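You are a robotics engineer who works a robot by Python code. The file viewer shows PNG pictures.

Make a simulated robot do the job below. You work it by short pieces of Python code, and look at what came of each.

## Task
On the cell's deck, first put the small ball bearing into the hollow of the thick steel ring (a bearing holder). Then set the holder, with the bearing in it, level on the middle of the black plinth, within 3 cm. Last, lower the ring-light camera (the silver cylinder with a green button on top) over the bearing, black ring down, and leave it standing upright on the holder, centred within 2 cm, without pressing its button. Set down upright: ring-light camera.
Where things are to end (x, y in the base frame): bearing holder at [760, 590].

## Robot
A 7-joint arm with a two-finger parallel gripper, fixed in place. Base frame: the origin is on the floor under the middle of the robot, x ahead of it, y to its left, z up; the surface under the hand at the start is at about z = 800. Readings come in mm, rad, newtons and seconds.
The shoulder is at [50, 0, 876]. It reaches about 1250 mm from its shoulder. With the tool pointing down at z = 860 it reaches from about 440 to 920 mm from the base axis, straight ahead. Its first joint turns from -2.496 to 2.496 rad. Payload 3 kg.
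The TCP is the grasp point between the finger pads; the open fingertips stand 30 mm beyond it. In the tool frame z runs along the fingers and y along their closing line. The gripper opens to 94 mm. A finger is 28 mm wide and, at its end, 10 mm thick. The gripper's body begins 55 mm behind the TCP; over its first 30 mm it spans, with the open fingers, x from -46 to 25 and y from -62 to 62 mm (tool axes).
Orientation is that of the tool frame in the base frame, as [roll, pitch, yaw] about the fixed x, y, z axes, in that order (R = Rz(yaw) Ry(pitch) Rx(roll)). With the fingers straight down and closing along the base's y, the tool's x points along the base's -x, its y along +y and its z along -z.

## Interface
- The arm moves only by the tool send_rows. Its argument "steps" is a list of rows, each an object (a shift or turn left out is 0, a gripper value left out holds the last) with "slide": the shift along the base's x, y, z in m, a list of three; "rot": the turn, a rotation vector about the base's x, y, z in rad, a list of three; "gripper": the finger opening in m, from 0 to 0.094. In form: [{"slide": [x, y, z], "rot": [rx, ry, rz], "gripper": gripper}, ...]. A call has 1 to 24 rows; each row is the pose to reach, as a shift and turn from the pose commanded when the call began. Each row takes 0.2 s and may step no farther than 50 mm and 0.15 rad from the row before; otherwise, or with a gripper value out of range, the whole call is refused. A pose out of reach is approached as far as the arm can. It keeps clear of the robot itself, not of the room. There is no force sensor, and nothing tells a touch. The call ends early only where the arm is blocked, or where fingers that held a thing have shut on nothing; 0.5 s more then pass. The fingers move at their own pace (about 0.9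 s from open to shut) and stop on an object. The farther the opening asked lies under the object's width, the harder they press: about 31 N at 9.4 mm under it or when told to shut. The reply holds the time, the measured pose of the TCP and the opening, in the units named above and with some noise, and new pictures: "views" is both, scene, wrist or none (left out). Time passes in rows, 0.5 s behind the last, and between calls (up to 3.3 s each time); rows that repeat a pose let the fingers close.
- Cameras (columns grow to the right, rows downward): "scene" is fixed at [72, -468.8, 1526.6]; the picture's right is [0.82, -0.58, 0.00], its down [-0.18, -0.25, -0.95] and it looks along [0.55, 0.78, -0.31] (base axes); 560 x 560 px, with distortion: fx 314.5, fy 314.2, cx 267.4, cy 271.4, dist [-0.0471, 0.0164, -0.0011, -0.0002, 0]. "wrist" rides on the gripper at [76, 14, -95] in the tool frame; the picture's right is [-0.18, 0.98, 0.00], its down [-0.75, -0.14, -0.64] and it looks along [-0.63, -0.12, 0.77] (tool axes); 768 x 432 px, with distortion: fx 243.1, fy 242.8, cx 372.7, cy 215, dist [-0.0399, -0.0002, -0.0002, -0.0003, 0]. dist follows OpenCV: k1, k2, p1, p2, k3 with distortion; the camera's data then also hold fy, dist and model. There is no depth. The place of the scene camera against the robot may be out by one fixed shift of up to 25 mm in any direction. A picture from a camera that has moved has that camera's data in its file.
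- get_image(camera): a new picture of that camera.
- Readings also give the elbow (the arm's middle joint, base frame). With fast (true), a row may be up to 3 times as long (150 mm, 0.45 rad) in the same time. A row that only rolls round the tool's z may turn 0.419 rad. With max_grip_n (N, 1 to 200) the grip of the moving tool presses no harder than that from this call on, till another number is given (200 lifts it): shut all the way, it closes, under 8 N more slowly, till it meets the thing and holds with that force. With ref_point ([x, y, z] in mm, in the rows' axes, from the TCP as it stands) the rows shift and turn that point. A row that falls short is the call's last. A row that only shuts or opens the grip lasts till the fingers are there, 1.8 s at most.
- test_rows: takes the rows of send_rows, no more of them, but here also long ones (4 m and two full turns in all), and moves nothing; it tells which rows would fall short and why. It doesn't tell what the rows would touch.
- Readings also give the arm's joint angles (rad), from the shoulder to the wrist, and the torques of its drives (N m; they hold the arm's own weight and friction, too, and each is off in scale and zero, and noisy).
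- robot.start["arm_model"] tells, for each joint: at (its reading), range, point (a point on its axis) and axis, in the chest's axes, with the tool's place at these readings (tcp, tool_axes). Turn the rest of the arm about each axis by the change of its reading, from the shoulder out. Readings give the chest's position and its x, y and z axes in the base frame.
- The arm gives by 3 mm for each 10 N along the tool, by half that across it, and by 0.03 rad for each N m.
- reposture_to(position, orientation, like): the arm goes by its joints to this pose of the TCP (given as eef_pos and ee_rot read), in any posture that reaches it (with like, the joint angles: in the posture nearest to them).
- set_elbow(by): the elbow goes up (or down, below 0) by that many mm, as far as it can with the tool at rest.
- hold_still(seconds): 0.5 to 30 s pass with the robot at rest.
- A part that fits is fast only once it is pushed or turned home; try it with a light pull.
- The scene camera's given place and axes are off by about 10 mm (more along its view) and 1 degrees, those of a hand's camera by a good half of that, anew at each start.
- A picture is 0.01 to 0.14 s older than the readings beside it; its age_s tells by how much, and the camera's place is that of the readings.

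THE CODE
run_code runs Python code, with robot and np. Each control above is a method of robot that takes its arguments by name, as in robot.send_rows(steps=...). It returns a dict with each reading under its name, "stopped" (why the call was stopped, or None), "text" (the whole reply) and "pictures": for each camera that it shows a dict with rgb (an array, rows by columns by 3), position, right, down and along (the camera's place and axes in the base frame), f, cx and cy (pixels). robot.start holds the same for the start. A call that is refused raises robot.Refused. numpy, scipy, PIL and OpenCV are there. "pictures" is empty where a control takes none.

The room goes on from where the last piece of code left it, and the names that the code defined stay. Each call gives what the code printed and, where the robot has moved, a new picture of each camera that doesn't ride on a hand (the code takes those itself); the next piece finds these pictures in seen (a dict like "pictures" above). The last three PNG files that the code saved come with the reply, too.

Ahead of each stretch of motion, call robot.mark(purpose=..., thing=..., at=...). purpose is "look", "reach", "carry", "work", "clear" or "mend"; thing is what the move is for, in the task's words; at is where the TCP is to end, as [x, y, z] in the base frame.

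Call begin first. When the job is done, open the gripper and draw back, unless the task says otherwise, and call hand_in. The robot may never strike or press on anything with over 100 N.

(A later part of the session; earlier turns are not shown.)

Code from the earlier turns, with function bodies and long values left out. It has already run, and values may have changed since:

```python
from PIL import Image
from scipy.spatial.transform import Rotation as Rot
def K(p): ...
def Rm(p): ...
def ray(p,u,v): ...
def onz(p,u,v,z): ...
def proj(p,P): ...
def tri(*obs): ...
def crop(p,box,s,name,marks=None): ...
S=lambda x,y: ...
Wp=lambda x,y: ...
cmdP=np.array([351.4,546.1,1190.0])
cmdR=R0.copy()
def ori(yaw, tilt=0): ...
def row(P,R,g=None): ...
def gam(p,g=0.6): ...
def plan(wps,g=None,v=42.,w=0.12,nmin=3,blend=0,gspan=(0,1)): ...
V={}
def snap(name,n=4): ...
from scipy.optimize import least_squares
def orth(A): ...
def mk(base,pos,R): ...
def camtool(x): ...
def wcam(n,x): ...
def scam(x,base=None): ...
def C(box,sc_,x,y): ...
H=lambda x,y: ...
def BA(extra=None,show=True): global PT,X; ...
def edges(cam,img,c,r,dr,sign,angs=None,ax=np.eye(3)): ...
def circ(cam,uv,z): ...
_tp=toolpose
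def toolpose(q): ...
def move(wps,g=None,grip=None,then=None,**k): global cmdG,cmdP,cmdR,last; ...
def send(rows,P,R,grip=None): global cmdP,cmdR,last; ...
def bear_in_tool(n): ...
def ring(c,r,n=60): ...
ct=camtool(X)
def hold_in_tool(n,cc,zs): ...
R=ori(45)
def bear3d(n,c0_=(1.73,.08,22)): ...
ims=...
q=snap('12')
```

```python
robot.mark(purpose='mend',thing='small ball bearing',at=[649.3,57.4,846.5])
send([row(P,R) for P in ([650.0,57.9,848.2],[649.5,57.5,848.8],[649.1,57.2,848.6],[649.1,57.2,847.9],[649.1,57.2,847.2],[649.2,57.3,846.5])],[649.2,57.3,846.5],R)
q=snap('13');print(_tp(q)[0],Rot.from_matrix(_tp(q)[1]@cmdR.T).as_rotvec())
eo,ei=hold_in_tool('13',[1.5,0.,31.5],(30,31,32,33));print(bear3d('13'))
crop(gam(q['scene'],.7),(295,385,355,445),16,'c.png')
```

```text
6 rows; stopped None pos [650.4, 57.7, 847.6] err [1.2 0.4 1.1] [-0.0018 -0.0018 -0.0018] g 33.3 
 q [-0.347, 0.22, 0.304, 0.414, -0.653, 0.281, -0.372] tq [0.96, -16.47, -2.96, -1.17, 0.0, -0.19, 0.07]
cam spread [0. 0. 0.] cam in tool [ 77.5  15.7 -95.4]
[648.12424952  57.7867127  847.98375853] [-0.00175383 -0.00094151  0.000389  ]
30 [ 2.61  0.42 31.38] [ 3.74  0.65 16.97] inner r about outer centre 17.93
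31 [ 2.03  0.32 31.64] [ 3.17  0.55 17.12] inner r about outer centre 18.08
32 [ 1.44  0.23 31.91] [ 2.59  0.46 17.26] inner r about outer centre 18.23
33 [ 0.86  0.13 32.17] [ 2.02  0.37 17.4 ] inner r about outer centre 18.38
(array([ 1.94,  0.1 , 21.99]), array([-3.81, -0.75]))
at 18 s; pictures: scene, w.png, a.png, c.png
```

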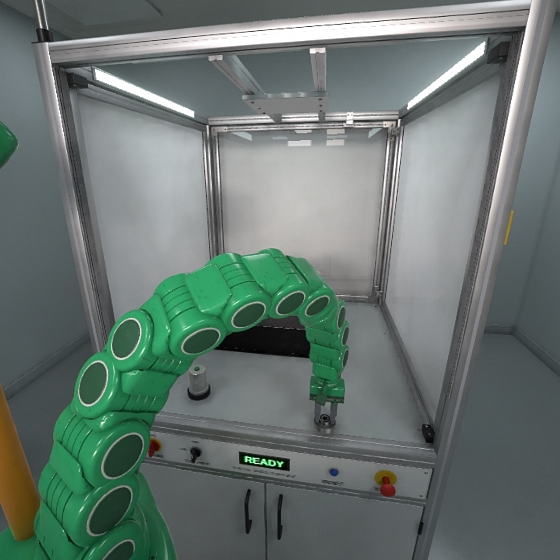

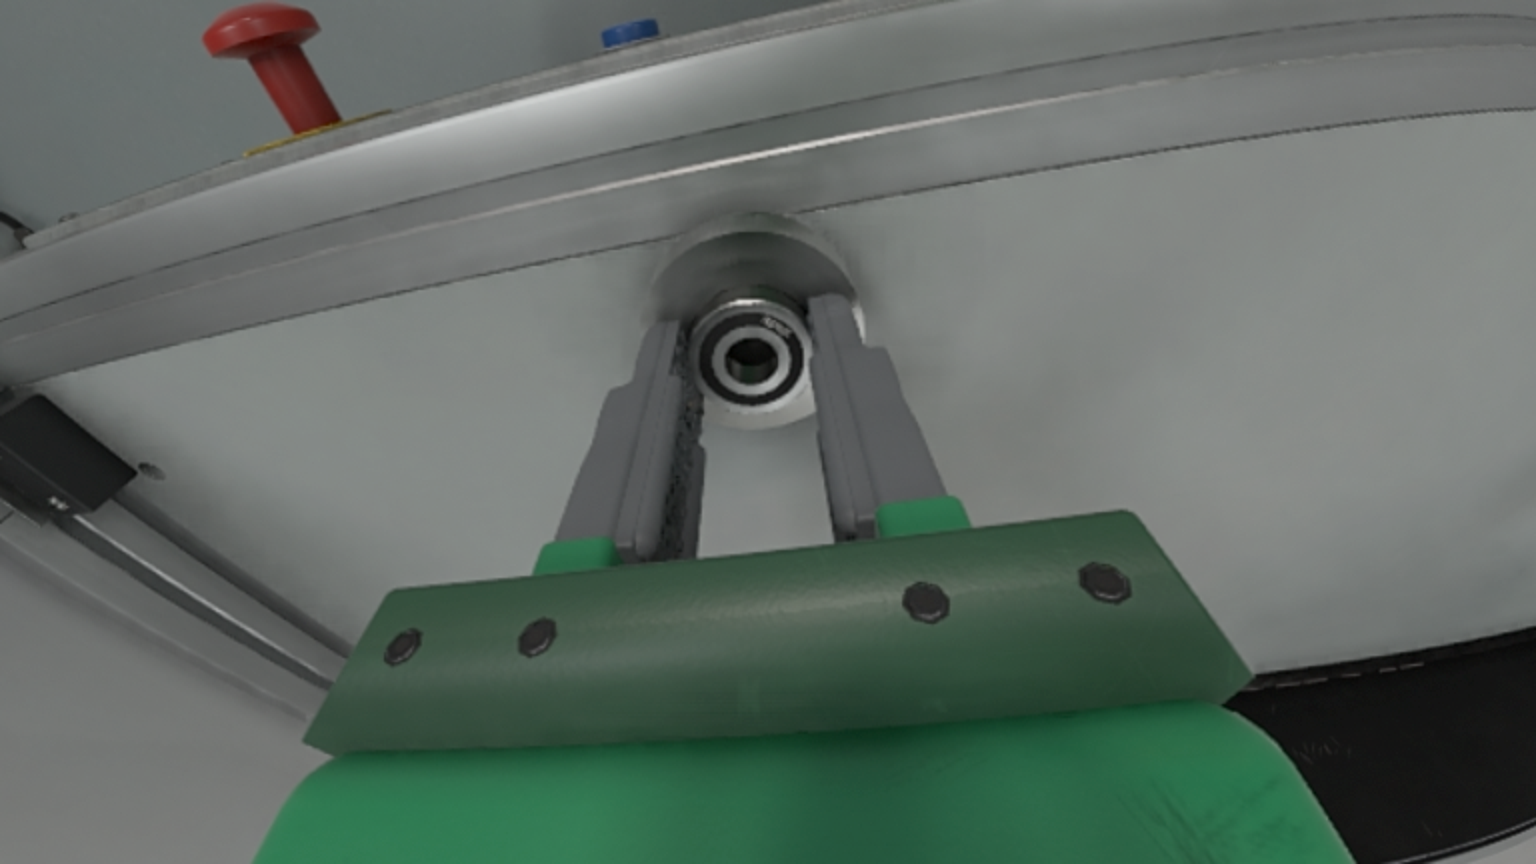

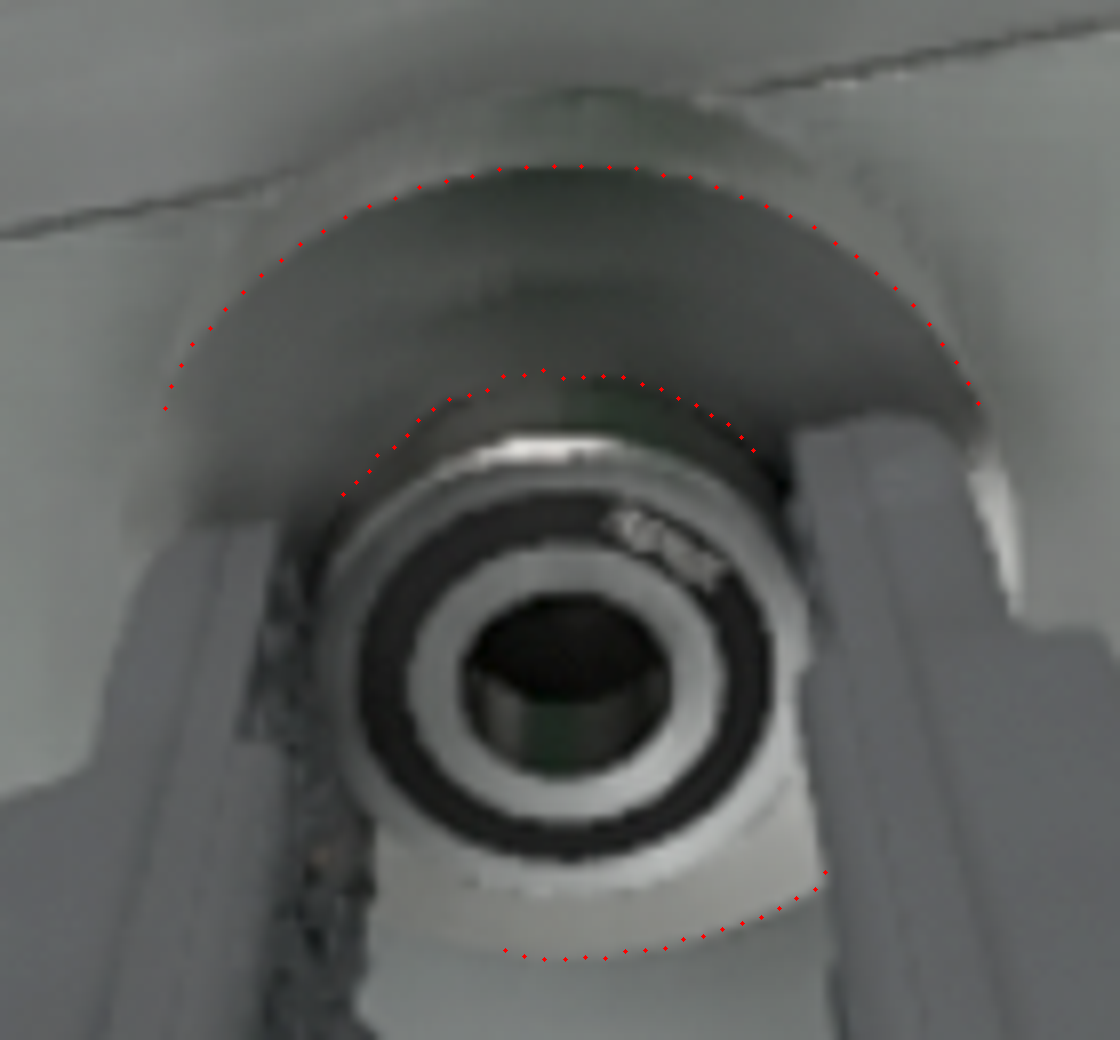

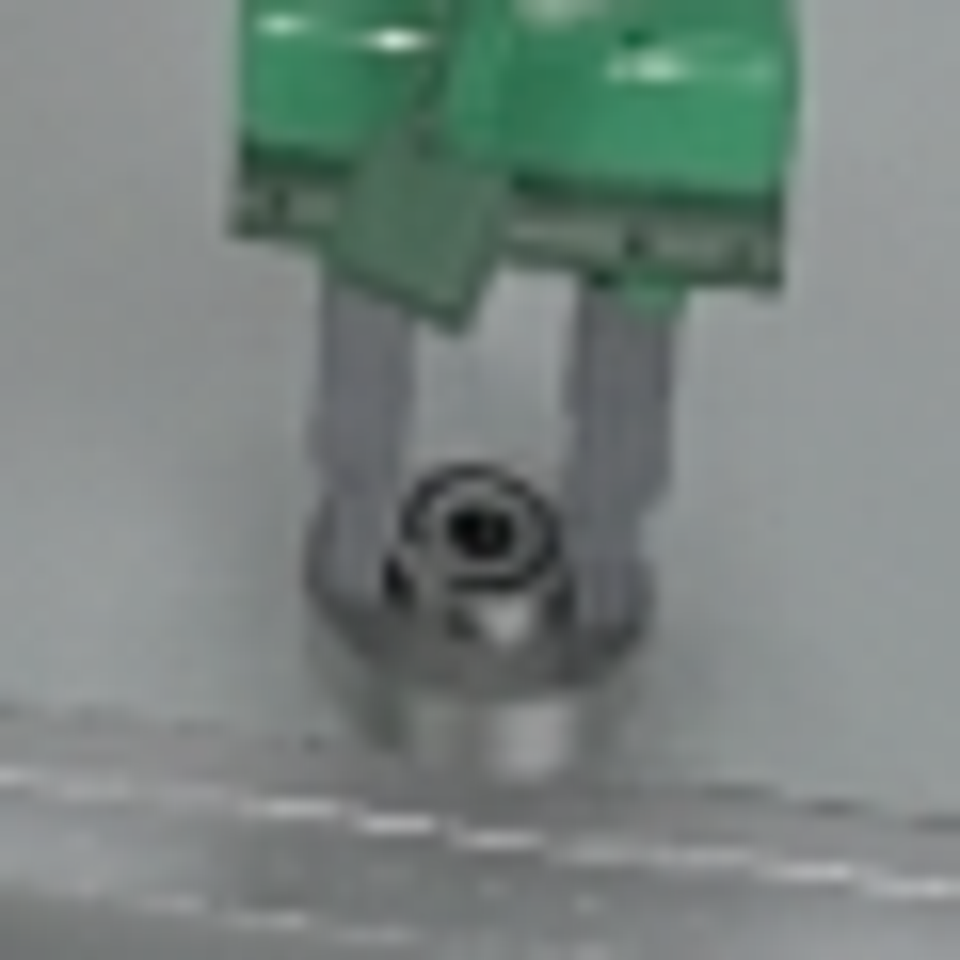

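```python
bb=np.array([1.3,0.1,33.])
Pb=cmdP+cmdR@bb;print(Pb)
def at(Pb,R): return np.array(Pb)-R@bb
rows=[]
for t,dxy,dz in ((-0.8,-.05,0),(-1.7,-.1,-.1),(-2.5,-.15,-.2),(-3.1,-.2,-.4),(-3.3,-.2,-1.0),(-3.3,-.2,-1.6)):
    Rr=ori(45,t);P=at(Pb+[dxy,dxy,dz],Rr);rows.append(row(P,Rr,0))
robot.mark(purpose='work',thing='small ball bearing',at=[float(a) for a in P])
send(rows,P,Rr,grip=32)
q=snap('14');print(_tp(q)[0],Rot.from_matrix(_tp(q)[1]@cmdR.T).as_rotvec())
def bear_world(n):
    c,a=bear3d(n);t,Rr=toolpose(V[n]);nr=Rr@np.r_[np.radians(a),1]
    print(n,'in tool',c,a,'world top',(t+Rr@c).round(2),'tilt(near-down, side)',np.degrees(ori(45).T@nr)[:2].round(2))
for n in('3','6','10','11','12','13','14'):bear_world(n)
crop(gam(q,.7),(305,95,445,225),8,'a.png')
crop(gam(q['scene'],.7),(295,385,355,445),16,'c.png')
```

```text
[648.21005051  56.45147186 813.5       ]
6 rows; stopped None pos [649.6, 59.6, 848.0] err [-0.7  1.2  3.2] [ 0.0021 -0.0015  0.0012] g 33.1 
 q [-0.37, 0.229, 0.298, 0.401, -0.639, 0.304, -0.372] tq [0.56, -3.77, -2.05, 6.97, 0.1, 0.01, 0.05]
cam spread [0. 0. 0.] cam in tool [ 76.7  14.3 -93.7]
[649.37943432  59.06274391 846.93211392] [ 0.00351279 -0.00348792 -0.0009599 ]
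3 in tool [ 1.78  0.04 22.11] [-0.29  0.23] world top [733.5  264.19 810.71] tilt(near-down, side) [-0.23  0.08]
6 in tool [ 1.6   0.07 22.2 ] [-0.31 -0.15] world top [650.81  58.27 825.87] tilt(near-down, side) [-0.32 -0.25]
10 in tool [ 1.56  0.06 22.26] [-0.36 -0.21] world top [649.55  58.27 826.16] tilt(near-down, side) [-0.29 -0.23]
11 in tool [ 1.76  0.06 22.04] [-1.21 -0.27] world top [649.67  58.66 826.06] tilt(near-down, side) [-1.22 -0.16]
12 in tool [ 1.94  0.1  21.95] [-3.29 -0.62] world top [649.68  57.74 826.02] tilt(near-down, side) [-3.28 -0.72]
13 in tool [ 1.94  0.1  21.99] [-3.81 -0.75] world top [648.23  56.39 825.74] tilt(near-down, side) [-3.79 -0.88]
14 in tool [ 1.95  0.1  22.06] [-4.71 -0.9 ] world top [647.24  57.28 825.72] tilt(near-down, side) [-1.62 -0.89]
at 20 s; pictures: scene, w.png, a.png, c.png
```

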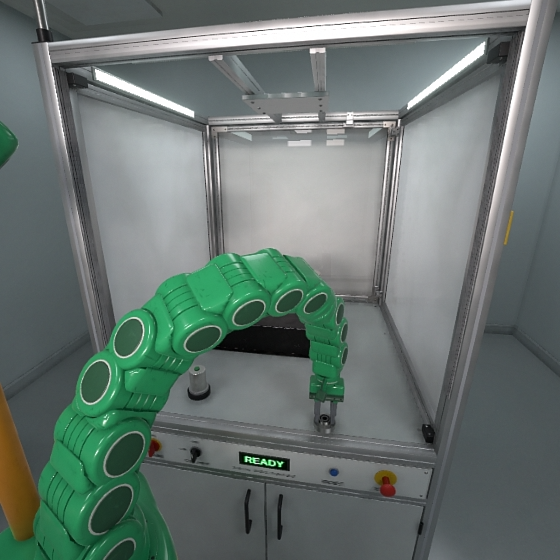

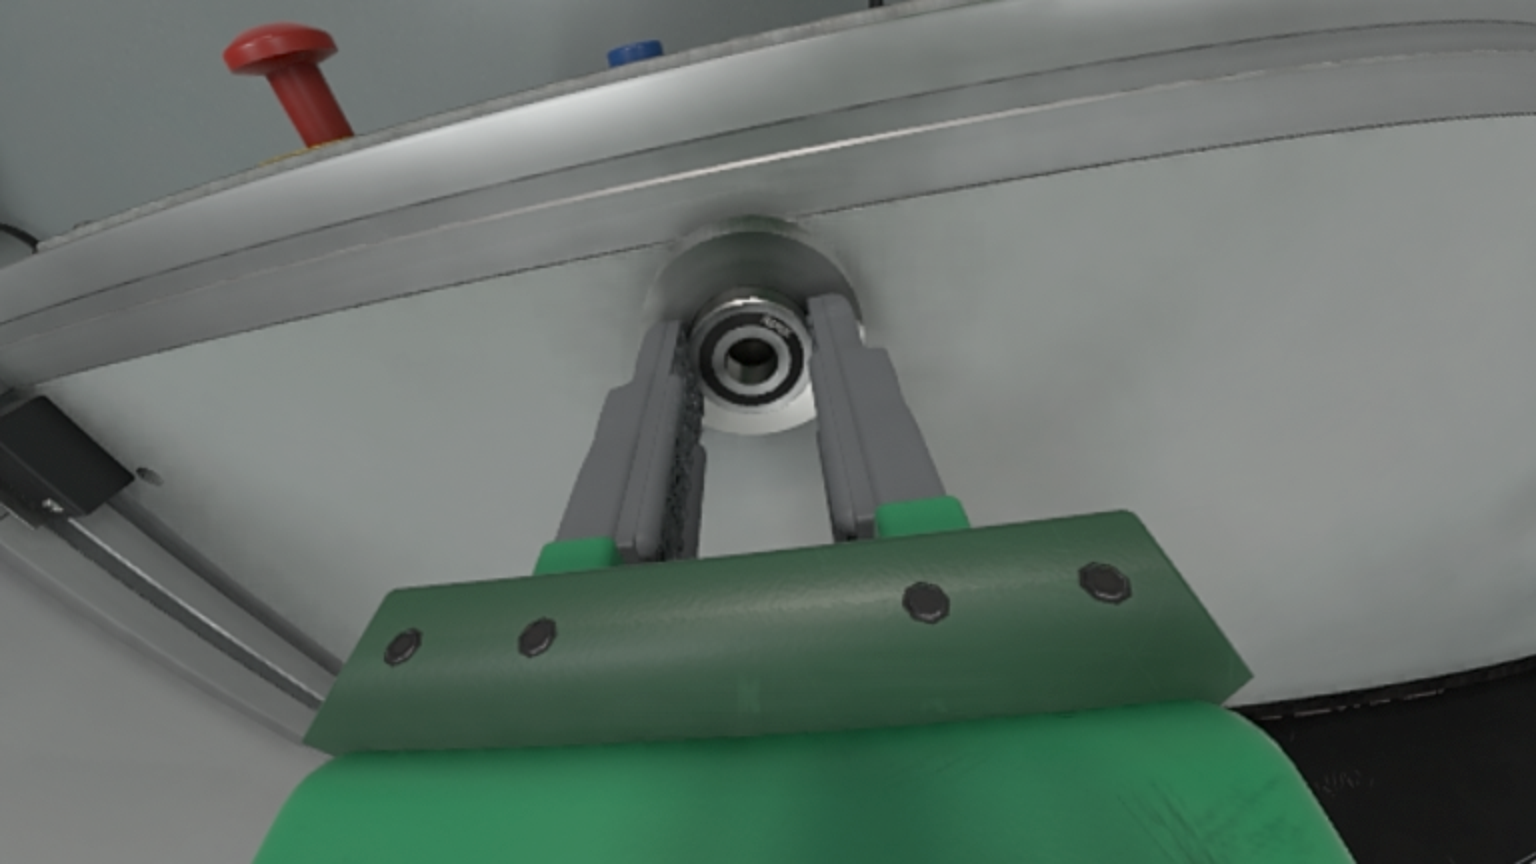

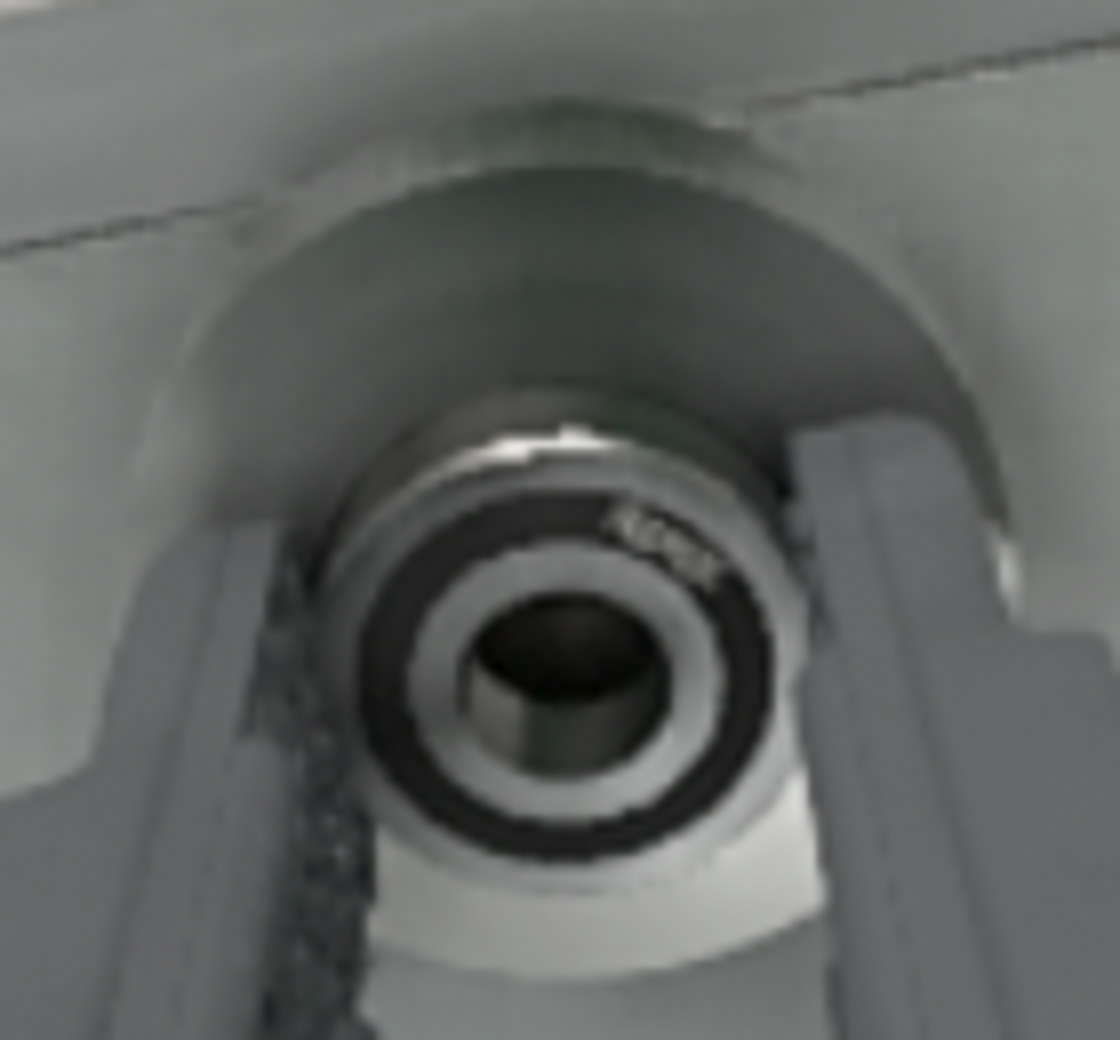

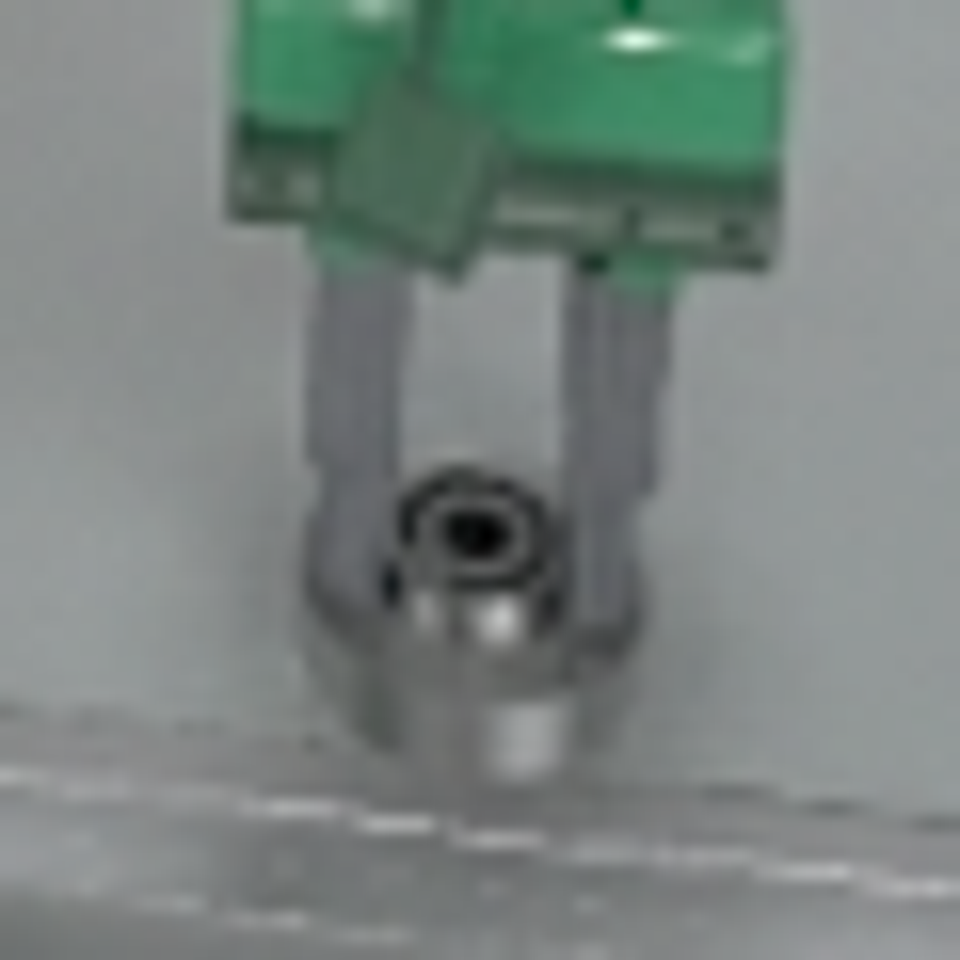

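```python
def hold3d(n,Ro=32.0,show=None):
    t,Rr=toolpose(V[n]);ax=Rr.T@ori(45);nrm=ax[:,2]
    cc=np.array([1.8,.2,t[2]-815.]);img=V[n]['rgb']
    for dr in (2.5,1.3):
        e=np.r_[edges(ct,img,cc,Ro,dr,1,np.arange(-45,68,1.5),ax),edges(ct,img,cc,Ro,dr,-1,np.arange(155,192,1.),ax)]
        ee=np.array([ray(ct,*uv)[1] for uv in e])
        def res(a):
            tt=((a-ct['position'])@nrm)/(ee@nrm);return np.linalg.norm(ct['position']+ee*tt[:,None]-a,axis=1)-Ro
        o=least_squares(res,cc,loss='soft_l1',f_scale=.1);cc=o.x
    if show:crop(gam(V[n],.7),(305,95,445,225),8,show,e)
    return cc,ax
for n in map(str,range(5,15)):
    cc,ax=hold3d(n);b,a=bear3d(n);t,Rr=toolpose(V[n])
    print(n,'holder in tool',cc.round(2),'world',(t+Rr@cc).round(1),'bearing top rel',(ax.T@(b-cc)).round(2))
cc,ax=hold3d('5')
e=edges(ct,V['5']['rgb'],cc+ax[:,2]*15.5,32,2.5,1,np.arange(8,30,2),ax)
for h in (14,15,16,17,18):print(h,np.round([np.linalg.norm(onz(ct,*u,cc[2]+h)[:2]-cc[:2]) for u in e],1))
crop(gam(V['4'],.8),(330,80,392,142),16,'a.png')
crop(gam(V['14'],.45),(325,125,430,225),10,'b.png')
```

```text
5 holder in tool [ 2.2  -0.29 37.98] world [649.2  58.3 814.7] bearing top rel [ -0.68   0.32 -15.69]
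6 holder in tool [ 2.62  1.06 33.59] world [649.4  58.2 814.5] bearing top rel [ -1.02  -0.97 -11.39]
7 holder in tool [ 2.51  1.14 33.69] world [649.1  58.7 814.5] bearing top rel [ -0.86  -1.05 -11.53]
8 holder in tool [ 1.67  0.69 33.75] world [648.6  58.5 815.1] bearing top rel [ -0.08  -0.6  -11.55]
9 holder in tool [ 1.53 -1.27 33.69] world [649.1  58.4 815.2] bearing top rel [  0.08   1.33 -11.53]
10 holder in tool [ 1.44  0.01 33.64] world [649.7  58.3 814.8] bearing top rel [  0.1    0.06 -11.38]
11 holder in tool [ 1.82 -0.06 33.24] world [649.7  58.6 814.9] bearing top rel [ -0.06   0.1  -11.2 ]
12 holder in tool [ 1.22  0.17 32.7 ] world [650.2  58.3 815.3] bearing top rel [  0.71  -0.05 -10.75]
13 holder in tool [ 1.23  0.18 32.39] world [648.7  56.9 815.3] bearing top rel [  0.71  -0.06 -10.4 ]
14 holder in tool [ 0.96 -0.06 31.72] world [647.7  57.5 816. ] bearing top rel [ 0.47  0.16 -9.7 ]
14 [32.7 32.7 32.6 32.6 32.9 32.4 32.5 32.6 32.9 32.9 34.2]
15 [32.5 32.5 32.4 32.4 32.6 32.1 32.2 32.4 32.6 32.7 33.9]
16 [32.2 32.2 32.1 32.1 32.3 31.8 31.9 32.1 32.4 32.4 33.7]
17 [31.9 31.9 31.8 31.8 32.1 31.6 31.7 31.8 32.1 32.2 33.5]
18 [31.6 31.6 31.5 31.6 31.8 31.3 31.4 31.6 31.8 31.9 33.2]
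at 20 s; pictures: a.png, b.png
```

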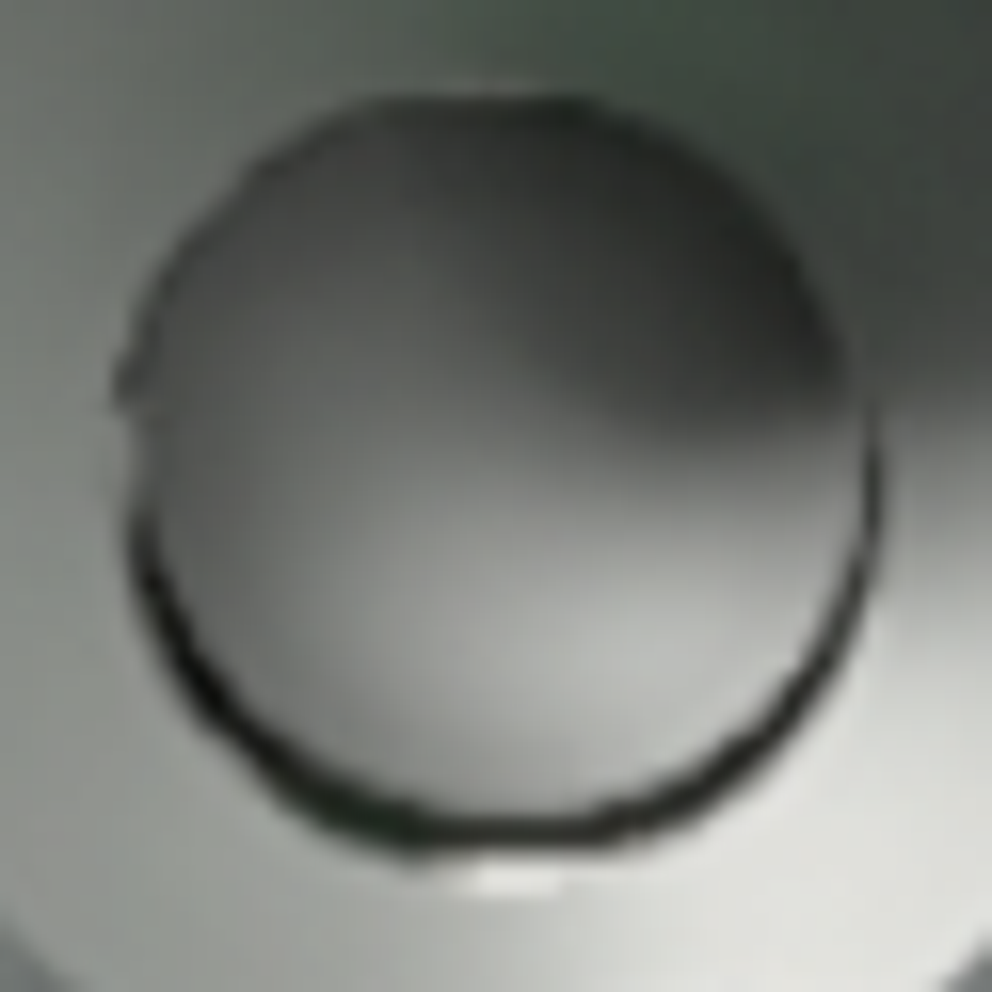

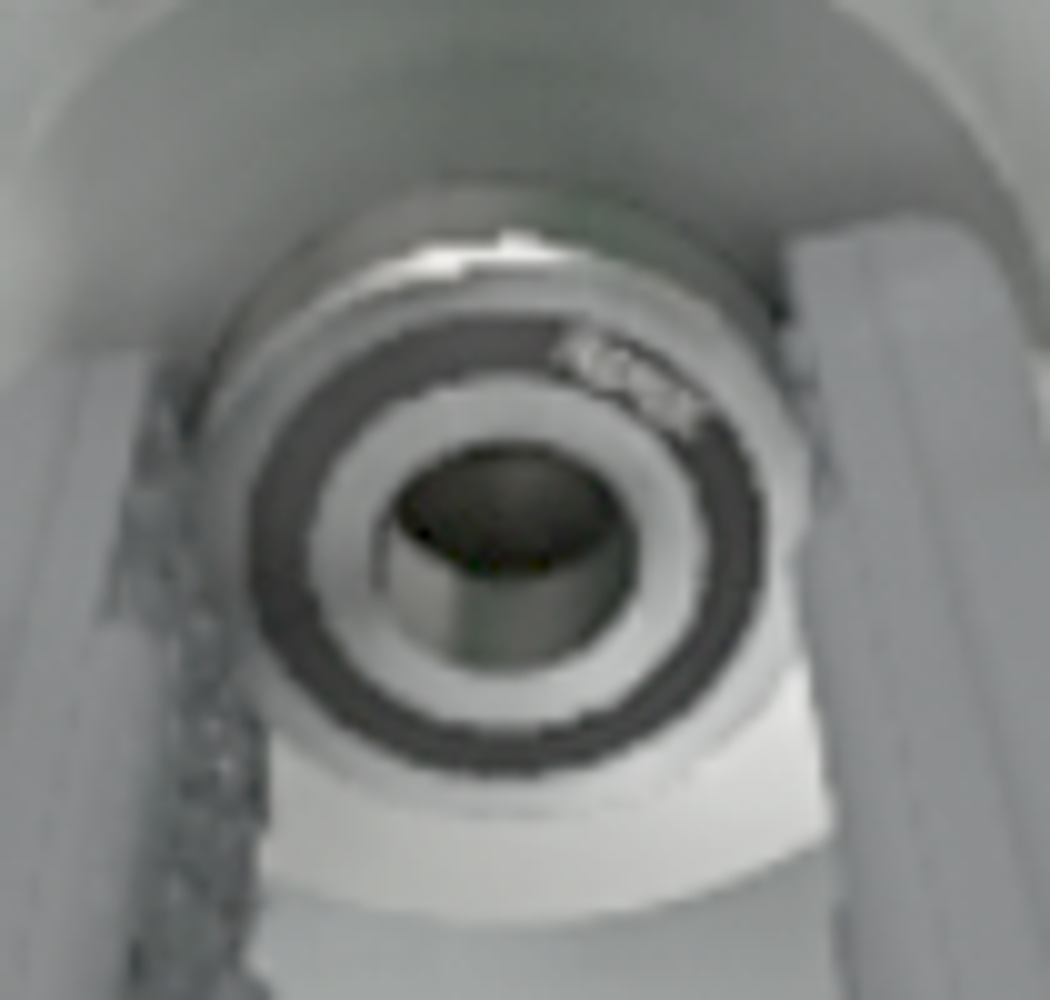

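```python
Pb=cmdP+cmdR@bb
R1=ori(45,-3.9);R2=ori(45,-4.2)
P1=at(Pb+[0,0,1],R1);P2=at(Pb+[0,0,3],R2)
robot.mark(purpose='clear',thing='small ball bearing',at=[float(a) for a in P2])
send([row(P1,R1),row(P2,R2),row(P2,R2,44)],P2,R2)
q=snap('15');print(_tp(q)[0])
crop(gam(q,.7),(305,95,445,225),8,'a.png')
crop(gam(q['scene'],.7),(295,385,355,445),16,'c.png')
```

```text
3 rows; stopped None pos [650.1, 59.5, 846.3] err [-0.6  0.7 -1.4] [-0.0016 -0.002   0.0004] g 43.9 
 q [-0.379, 0.23, 0.295, 0.396, -0.635, 0.311, -0.374] tq [0.66, -20.7, -3.45, -1.94, 0.1, 0.07, 0.12]
cam spread [0. 0. 0.] cam in tool [ 76.   14.5 -95.3]
[649.81911884  59.89207114 846.65667159]
at 21 s; pictures: scene, w.png, a.png, c.png
```

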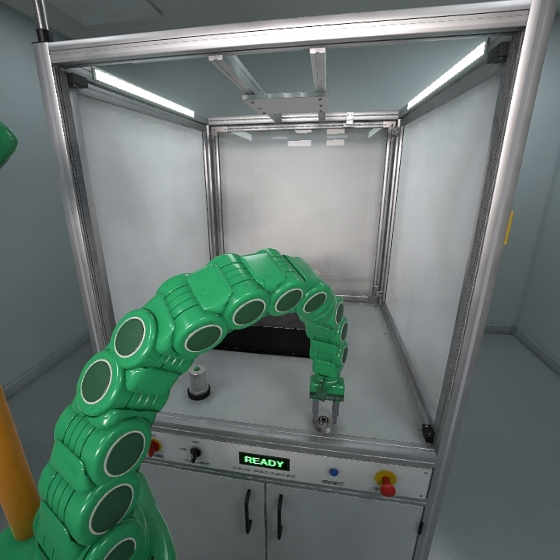

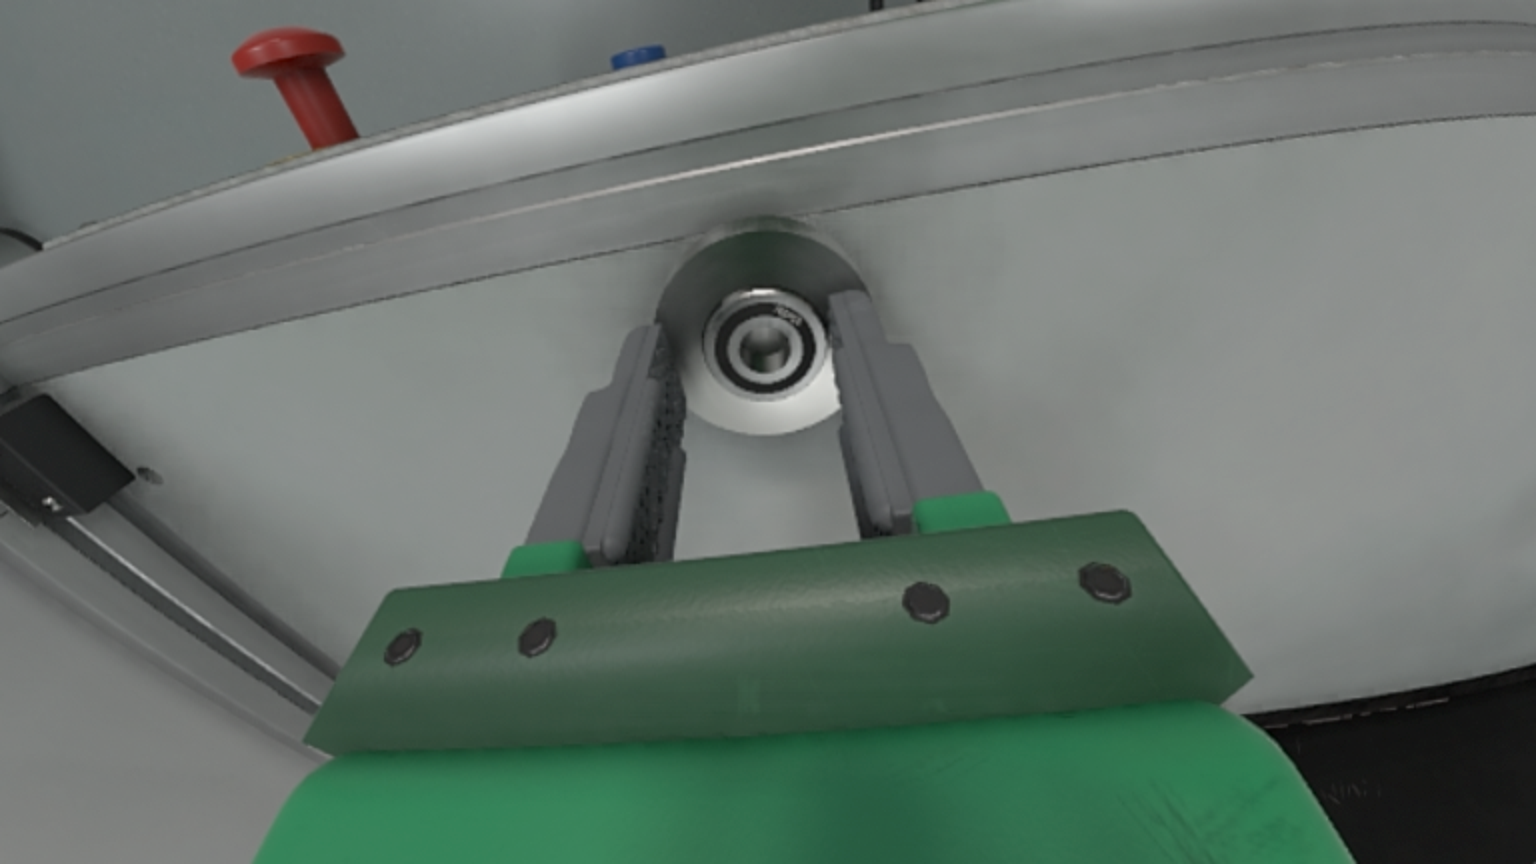

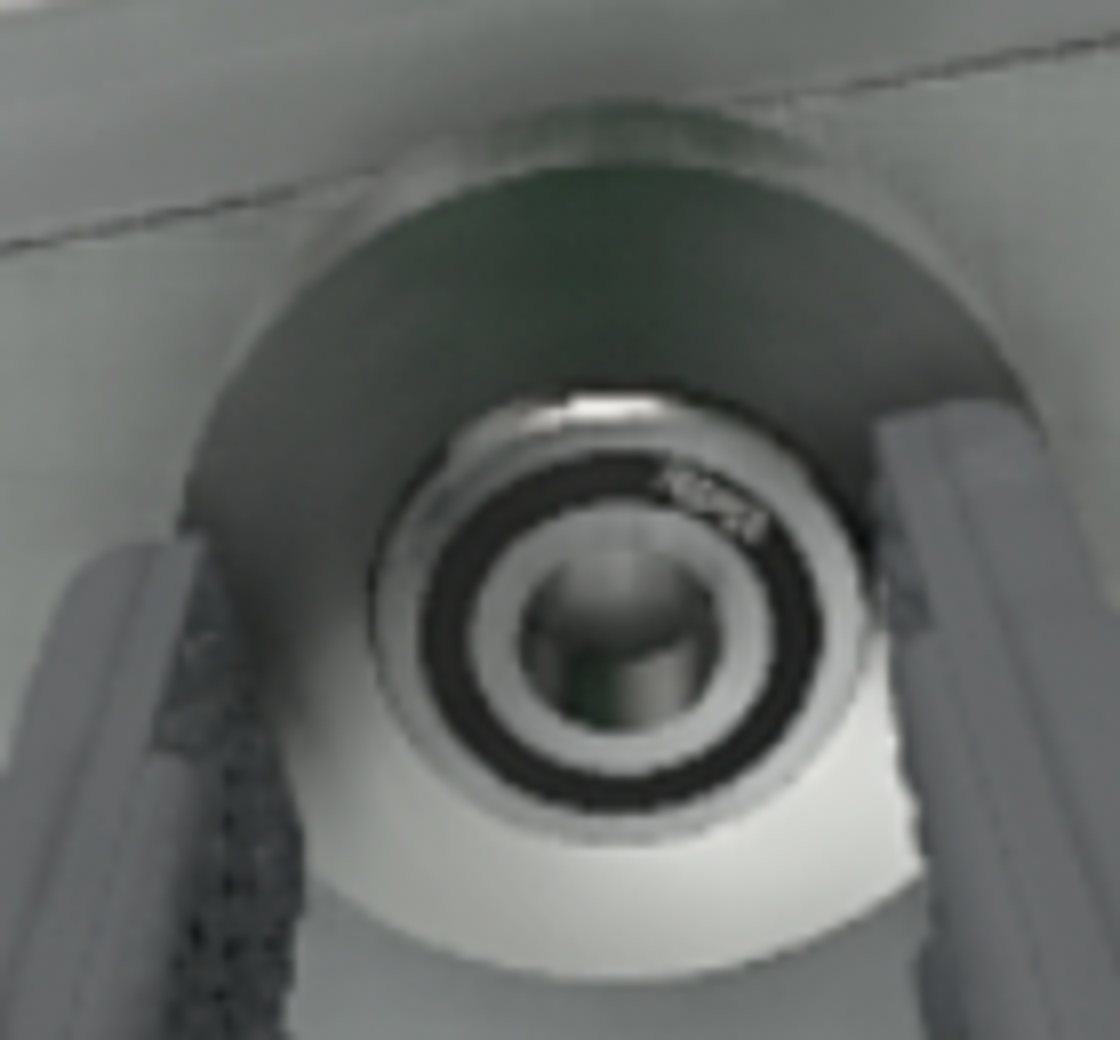

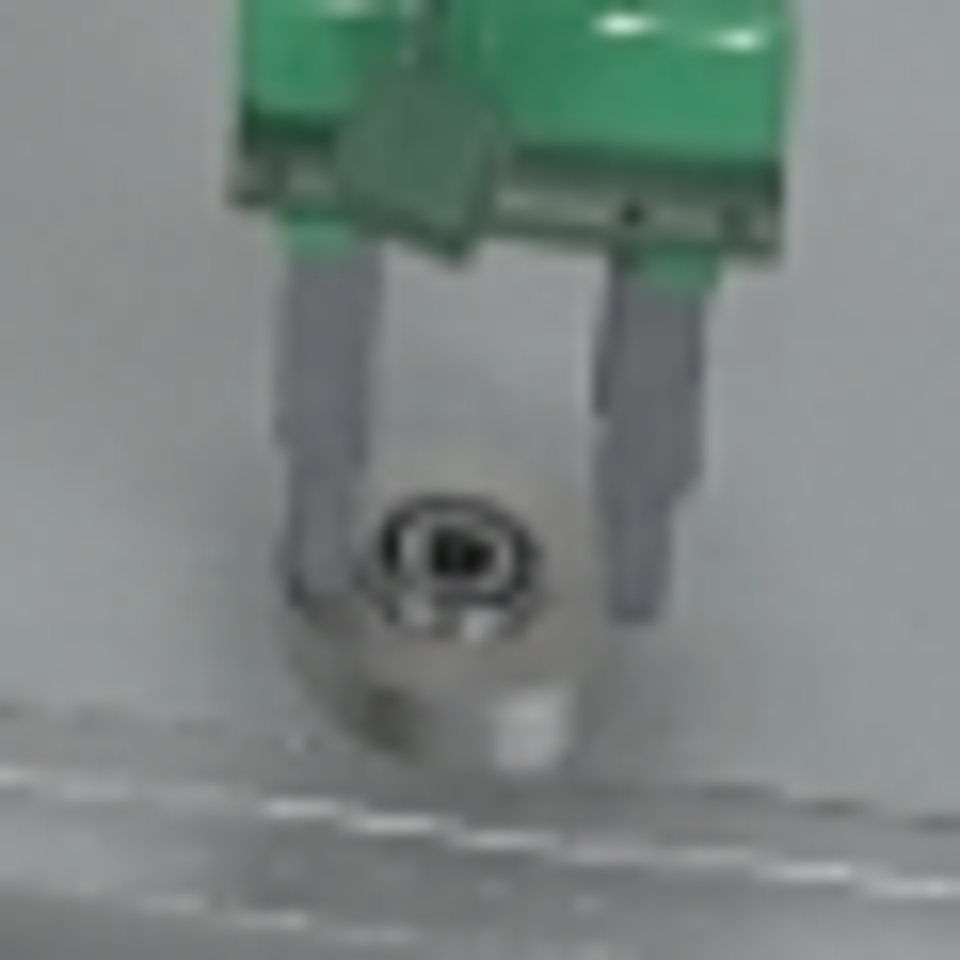

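```python
def fit_circle3d(n,cc,R_,specs,drs=(2.5,1.3),show=None,box=(305,95,445,225)):
    t,Rr=toolpose(V[n]);ax=Rr.T@ori(45);nrm=ax[:,2];img=V[n]['rgb'];cc=np.array(cc,float)
    for dr in drs:
        e=np.vstack([edges(ct,img,cc,R_,dr,sg,an,ax).reshape(-1,2) for sg,an in specs])
        ee=np.array([ray(ct,*uv)[1] for uv in e])
        def res(a):
            tt=((a-ct['position'])@nrm)/(ee@nrm);return np.linalg.norm(ct['position']+ee*tt[:,None]-a,axis=1)-R_
        cc=least_squares(res,cc,loss='soft_l1',f_scale=.1).x
    if show:crop(gam(V[n],.7),box,8,show,e)
    return cc,t+Rr@cc,ax
cc,Hw,ax=fit_circle3d('15',[1.5,4,31.5],32,[(1,np.arange(-70,65,1.5)),(-1,np.arange(155,230,1.5))],show='a.png')
b,a=bear3d('15',onz(ct,*C((305,95),8,622,642),27))
t,Rr=toolpose(V['15'])
print(cc,Hw,b,'rel',ax.T@(b-cc),'tilt',np.degrees(ax.T@np.r_[np.radians(a),1])[:2])
# rail geometry
c=wcam('15',X);print('deck edge',[onz(c,*H(*uv),799.6).round(1) for uv in((300,322),(1000,177))])
c=wcam('4',X);print('deck edge',[onz(c,*H(*uv),799.6).round(1) for uv in((400,202),(1000,67))])
for P,y,tl in (([644,60,829],45,20),([644,60,845],45,20),([644,60,829],30,20),([644,60,829],38,19),([655,110,930],44,20),([700,330,990],42,20),([752,583,985],40,20),([752,583,945],40,20),([752,583,985],40,18),([752,583,945],40,18)):
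    print(P,y,tl,robot.test_rows(steps=[row(P,ori(y,tl))])['text'])
```

```text
[ 0.18730658  3.78580591 32.10473971] [645.5873181   60.4761729  814.40578641] [ 0.64  3.87 28.78] rel [ 0.20987384  0.09009456 -3.34869379] tilt [-0.34182143 -0.01616963]
deck edge [array([730.7, -64.7, 799.6]), array([575.4,  86.6, 799.6])]
deck edge [array([719.3, -50.9, 799.6]), array([555.6, 109.9, 799.6])]
[644, 60, 829] 45 20 every row is in reach
[644, 60, 845] 45 20 every row is in reach
[644, 60, 829] 30 20 every row is in reach
[644, 60, 829] 38 19 every row is in reach
[655, 110, 930] 44 20 every row is in reach
[700, 330, 990] 42 20 every row is in reach
[752, 583, 985] 40 20 every row is in reach
[752, 583, 945] 40 20 every row is in reach
[752, 583, 985] 40 18 every row is in reach
[752, 583, 945] 40 18 every row is in reach
at 21 s; pictures: scene, a.png
```

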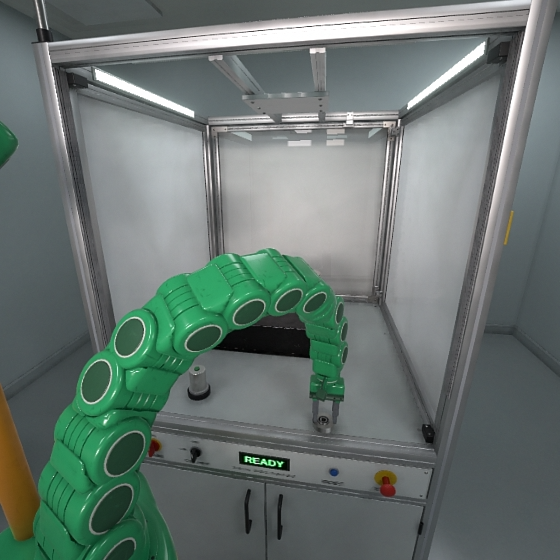

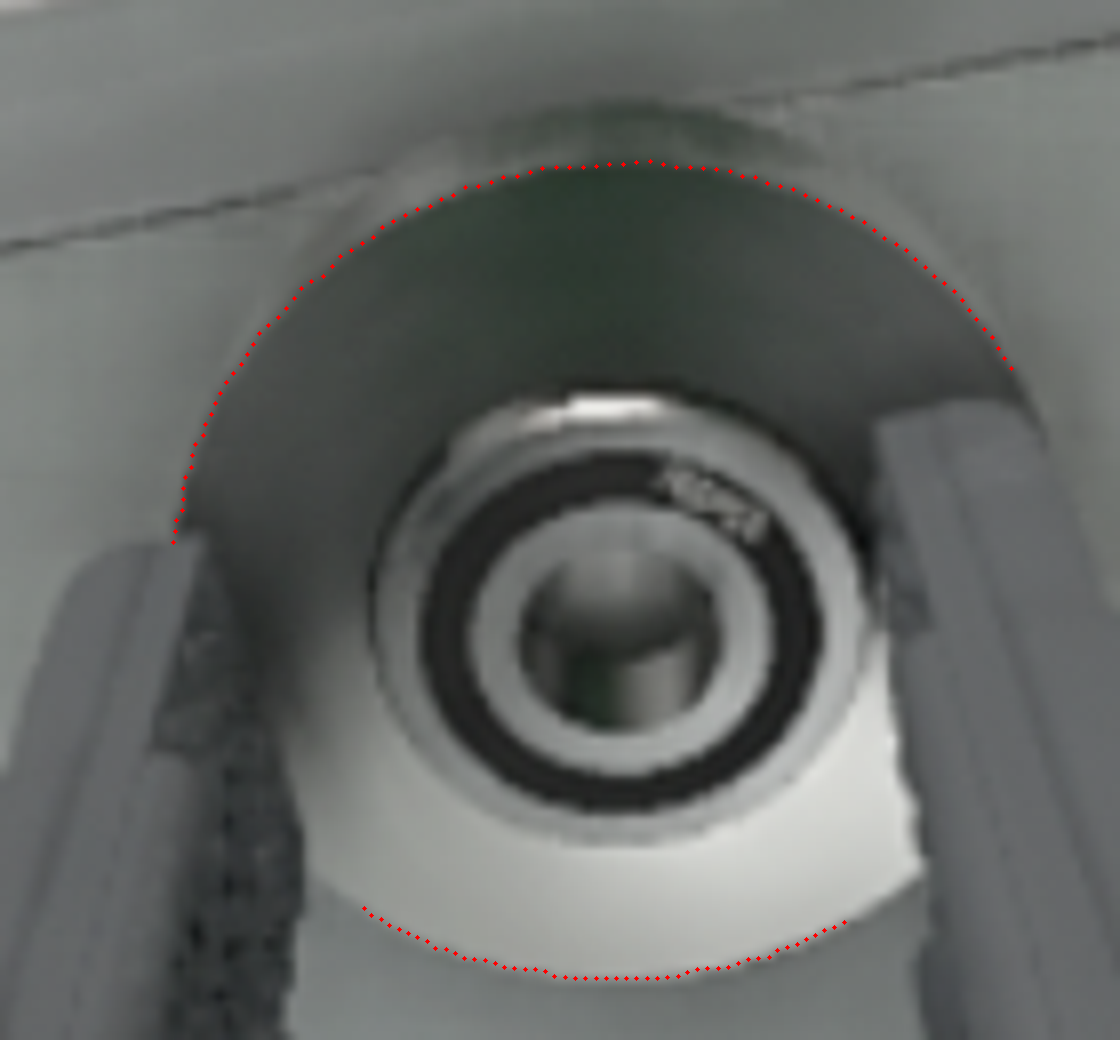

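```python
G=np.array([643.3,57.0,835.6]);RG=ori(45,20)
robot.mark(purpose='reach',thing='bearing holder',at=[float(a) for a in G])
p0=cmdP.copy();rows=[]
for f,z,tl,g in ((.05,853,-3,None),(.3,857,2.5,84),(.58,858.5,9,84),(.85,858,15,84),(1,855,19,84),(1,849,20,84),(1,842,20,84),(1,837.5,20,84),(1,G[2],20,84),(1,G[2],20,0)):
    P=p0+(G-p0)*f;P[2]=z;rows.append(row(P,ori(45,tl),g))
send(rows,G,RG,grip=32)
q=snap('16');print(_tp(q)[0])
crop(gam(q,.7),(290,95,460,235),7,'a.png')
crop(gam(q['scene'],.7),(295,385,355,445),16,'c.png')
```

```text
10 rows; stopped None pos [643.2, 57.6, 834.3] err [-0.1  0.6 -1.3] [-0.001  -0.0051 -0.0054] g 63.8 
 q [-0.154, 0.197, 0.325, 0.501, -0.721, 0.112, -0.403] tq [0.85, -18.68, -1.94, -1.23, 0.06, -0.49, 0.04]
cam spread [0. 0. 0.] cam in tool [ 77.5  15.4 -96.6]
[640.63054058  57.52264741 835.20656549]
at 23 s; pictures: scene, w.png, a.png, c.png
```

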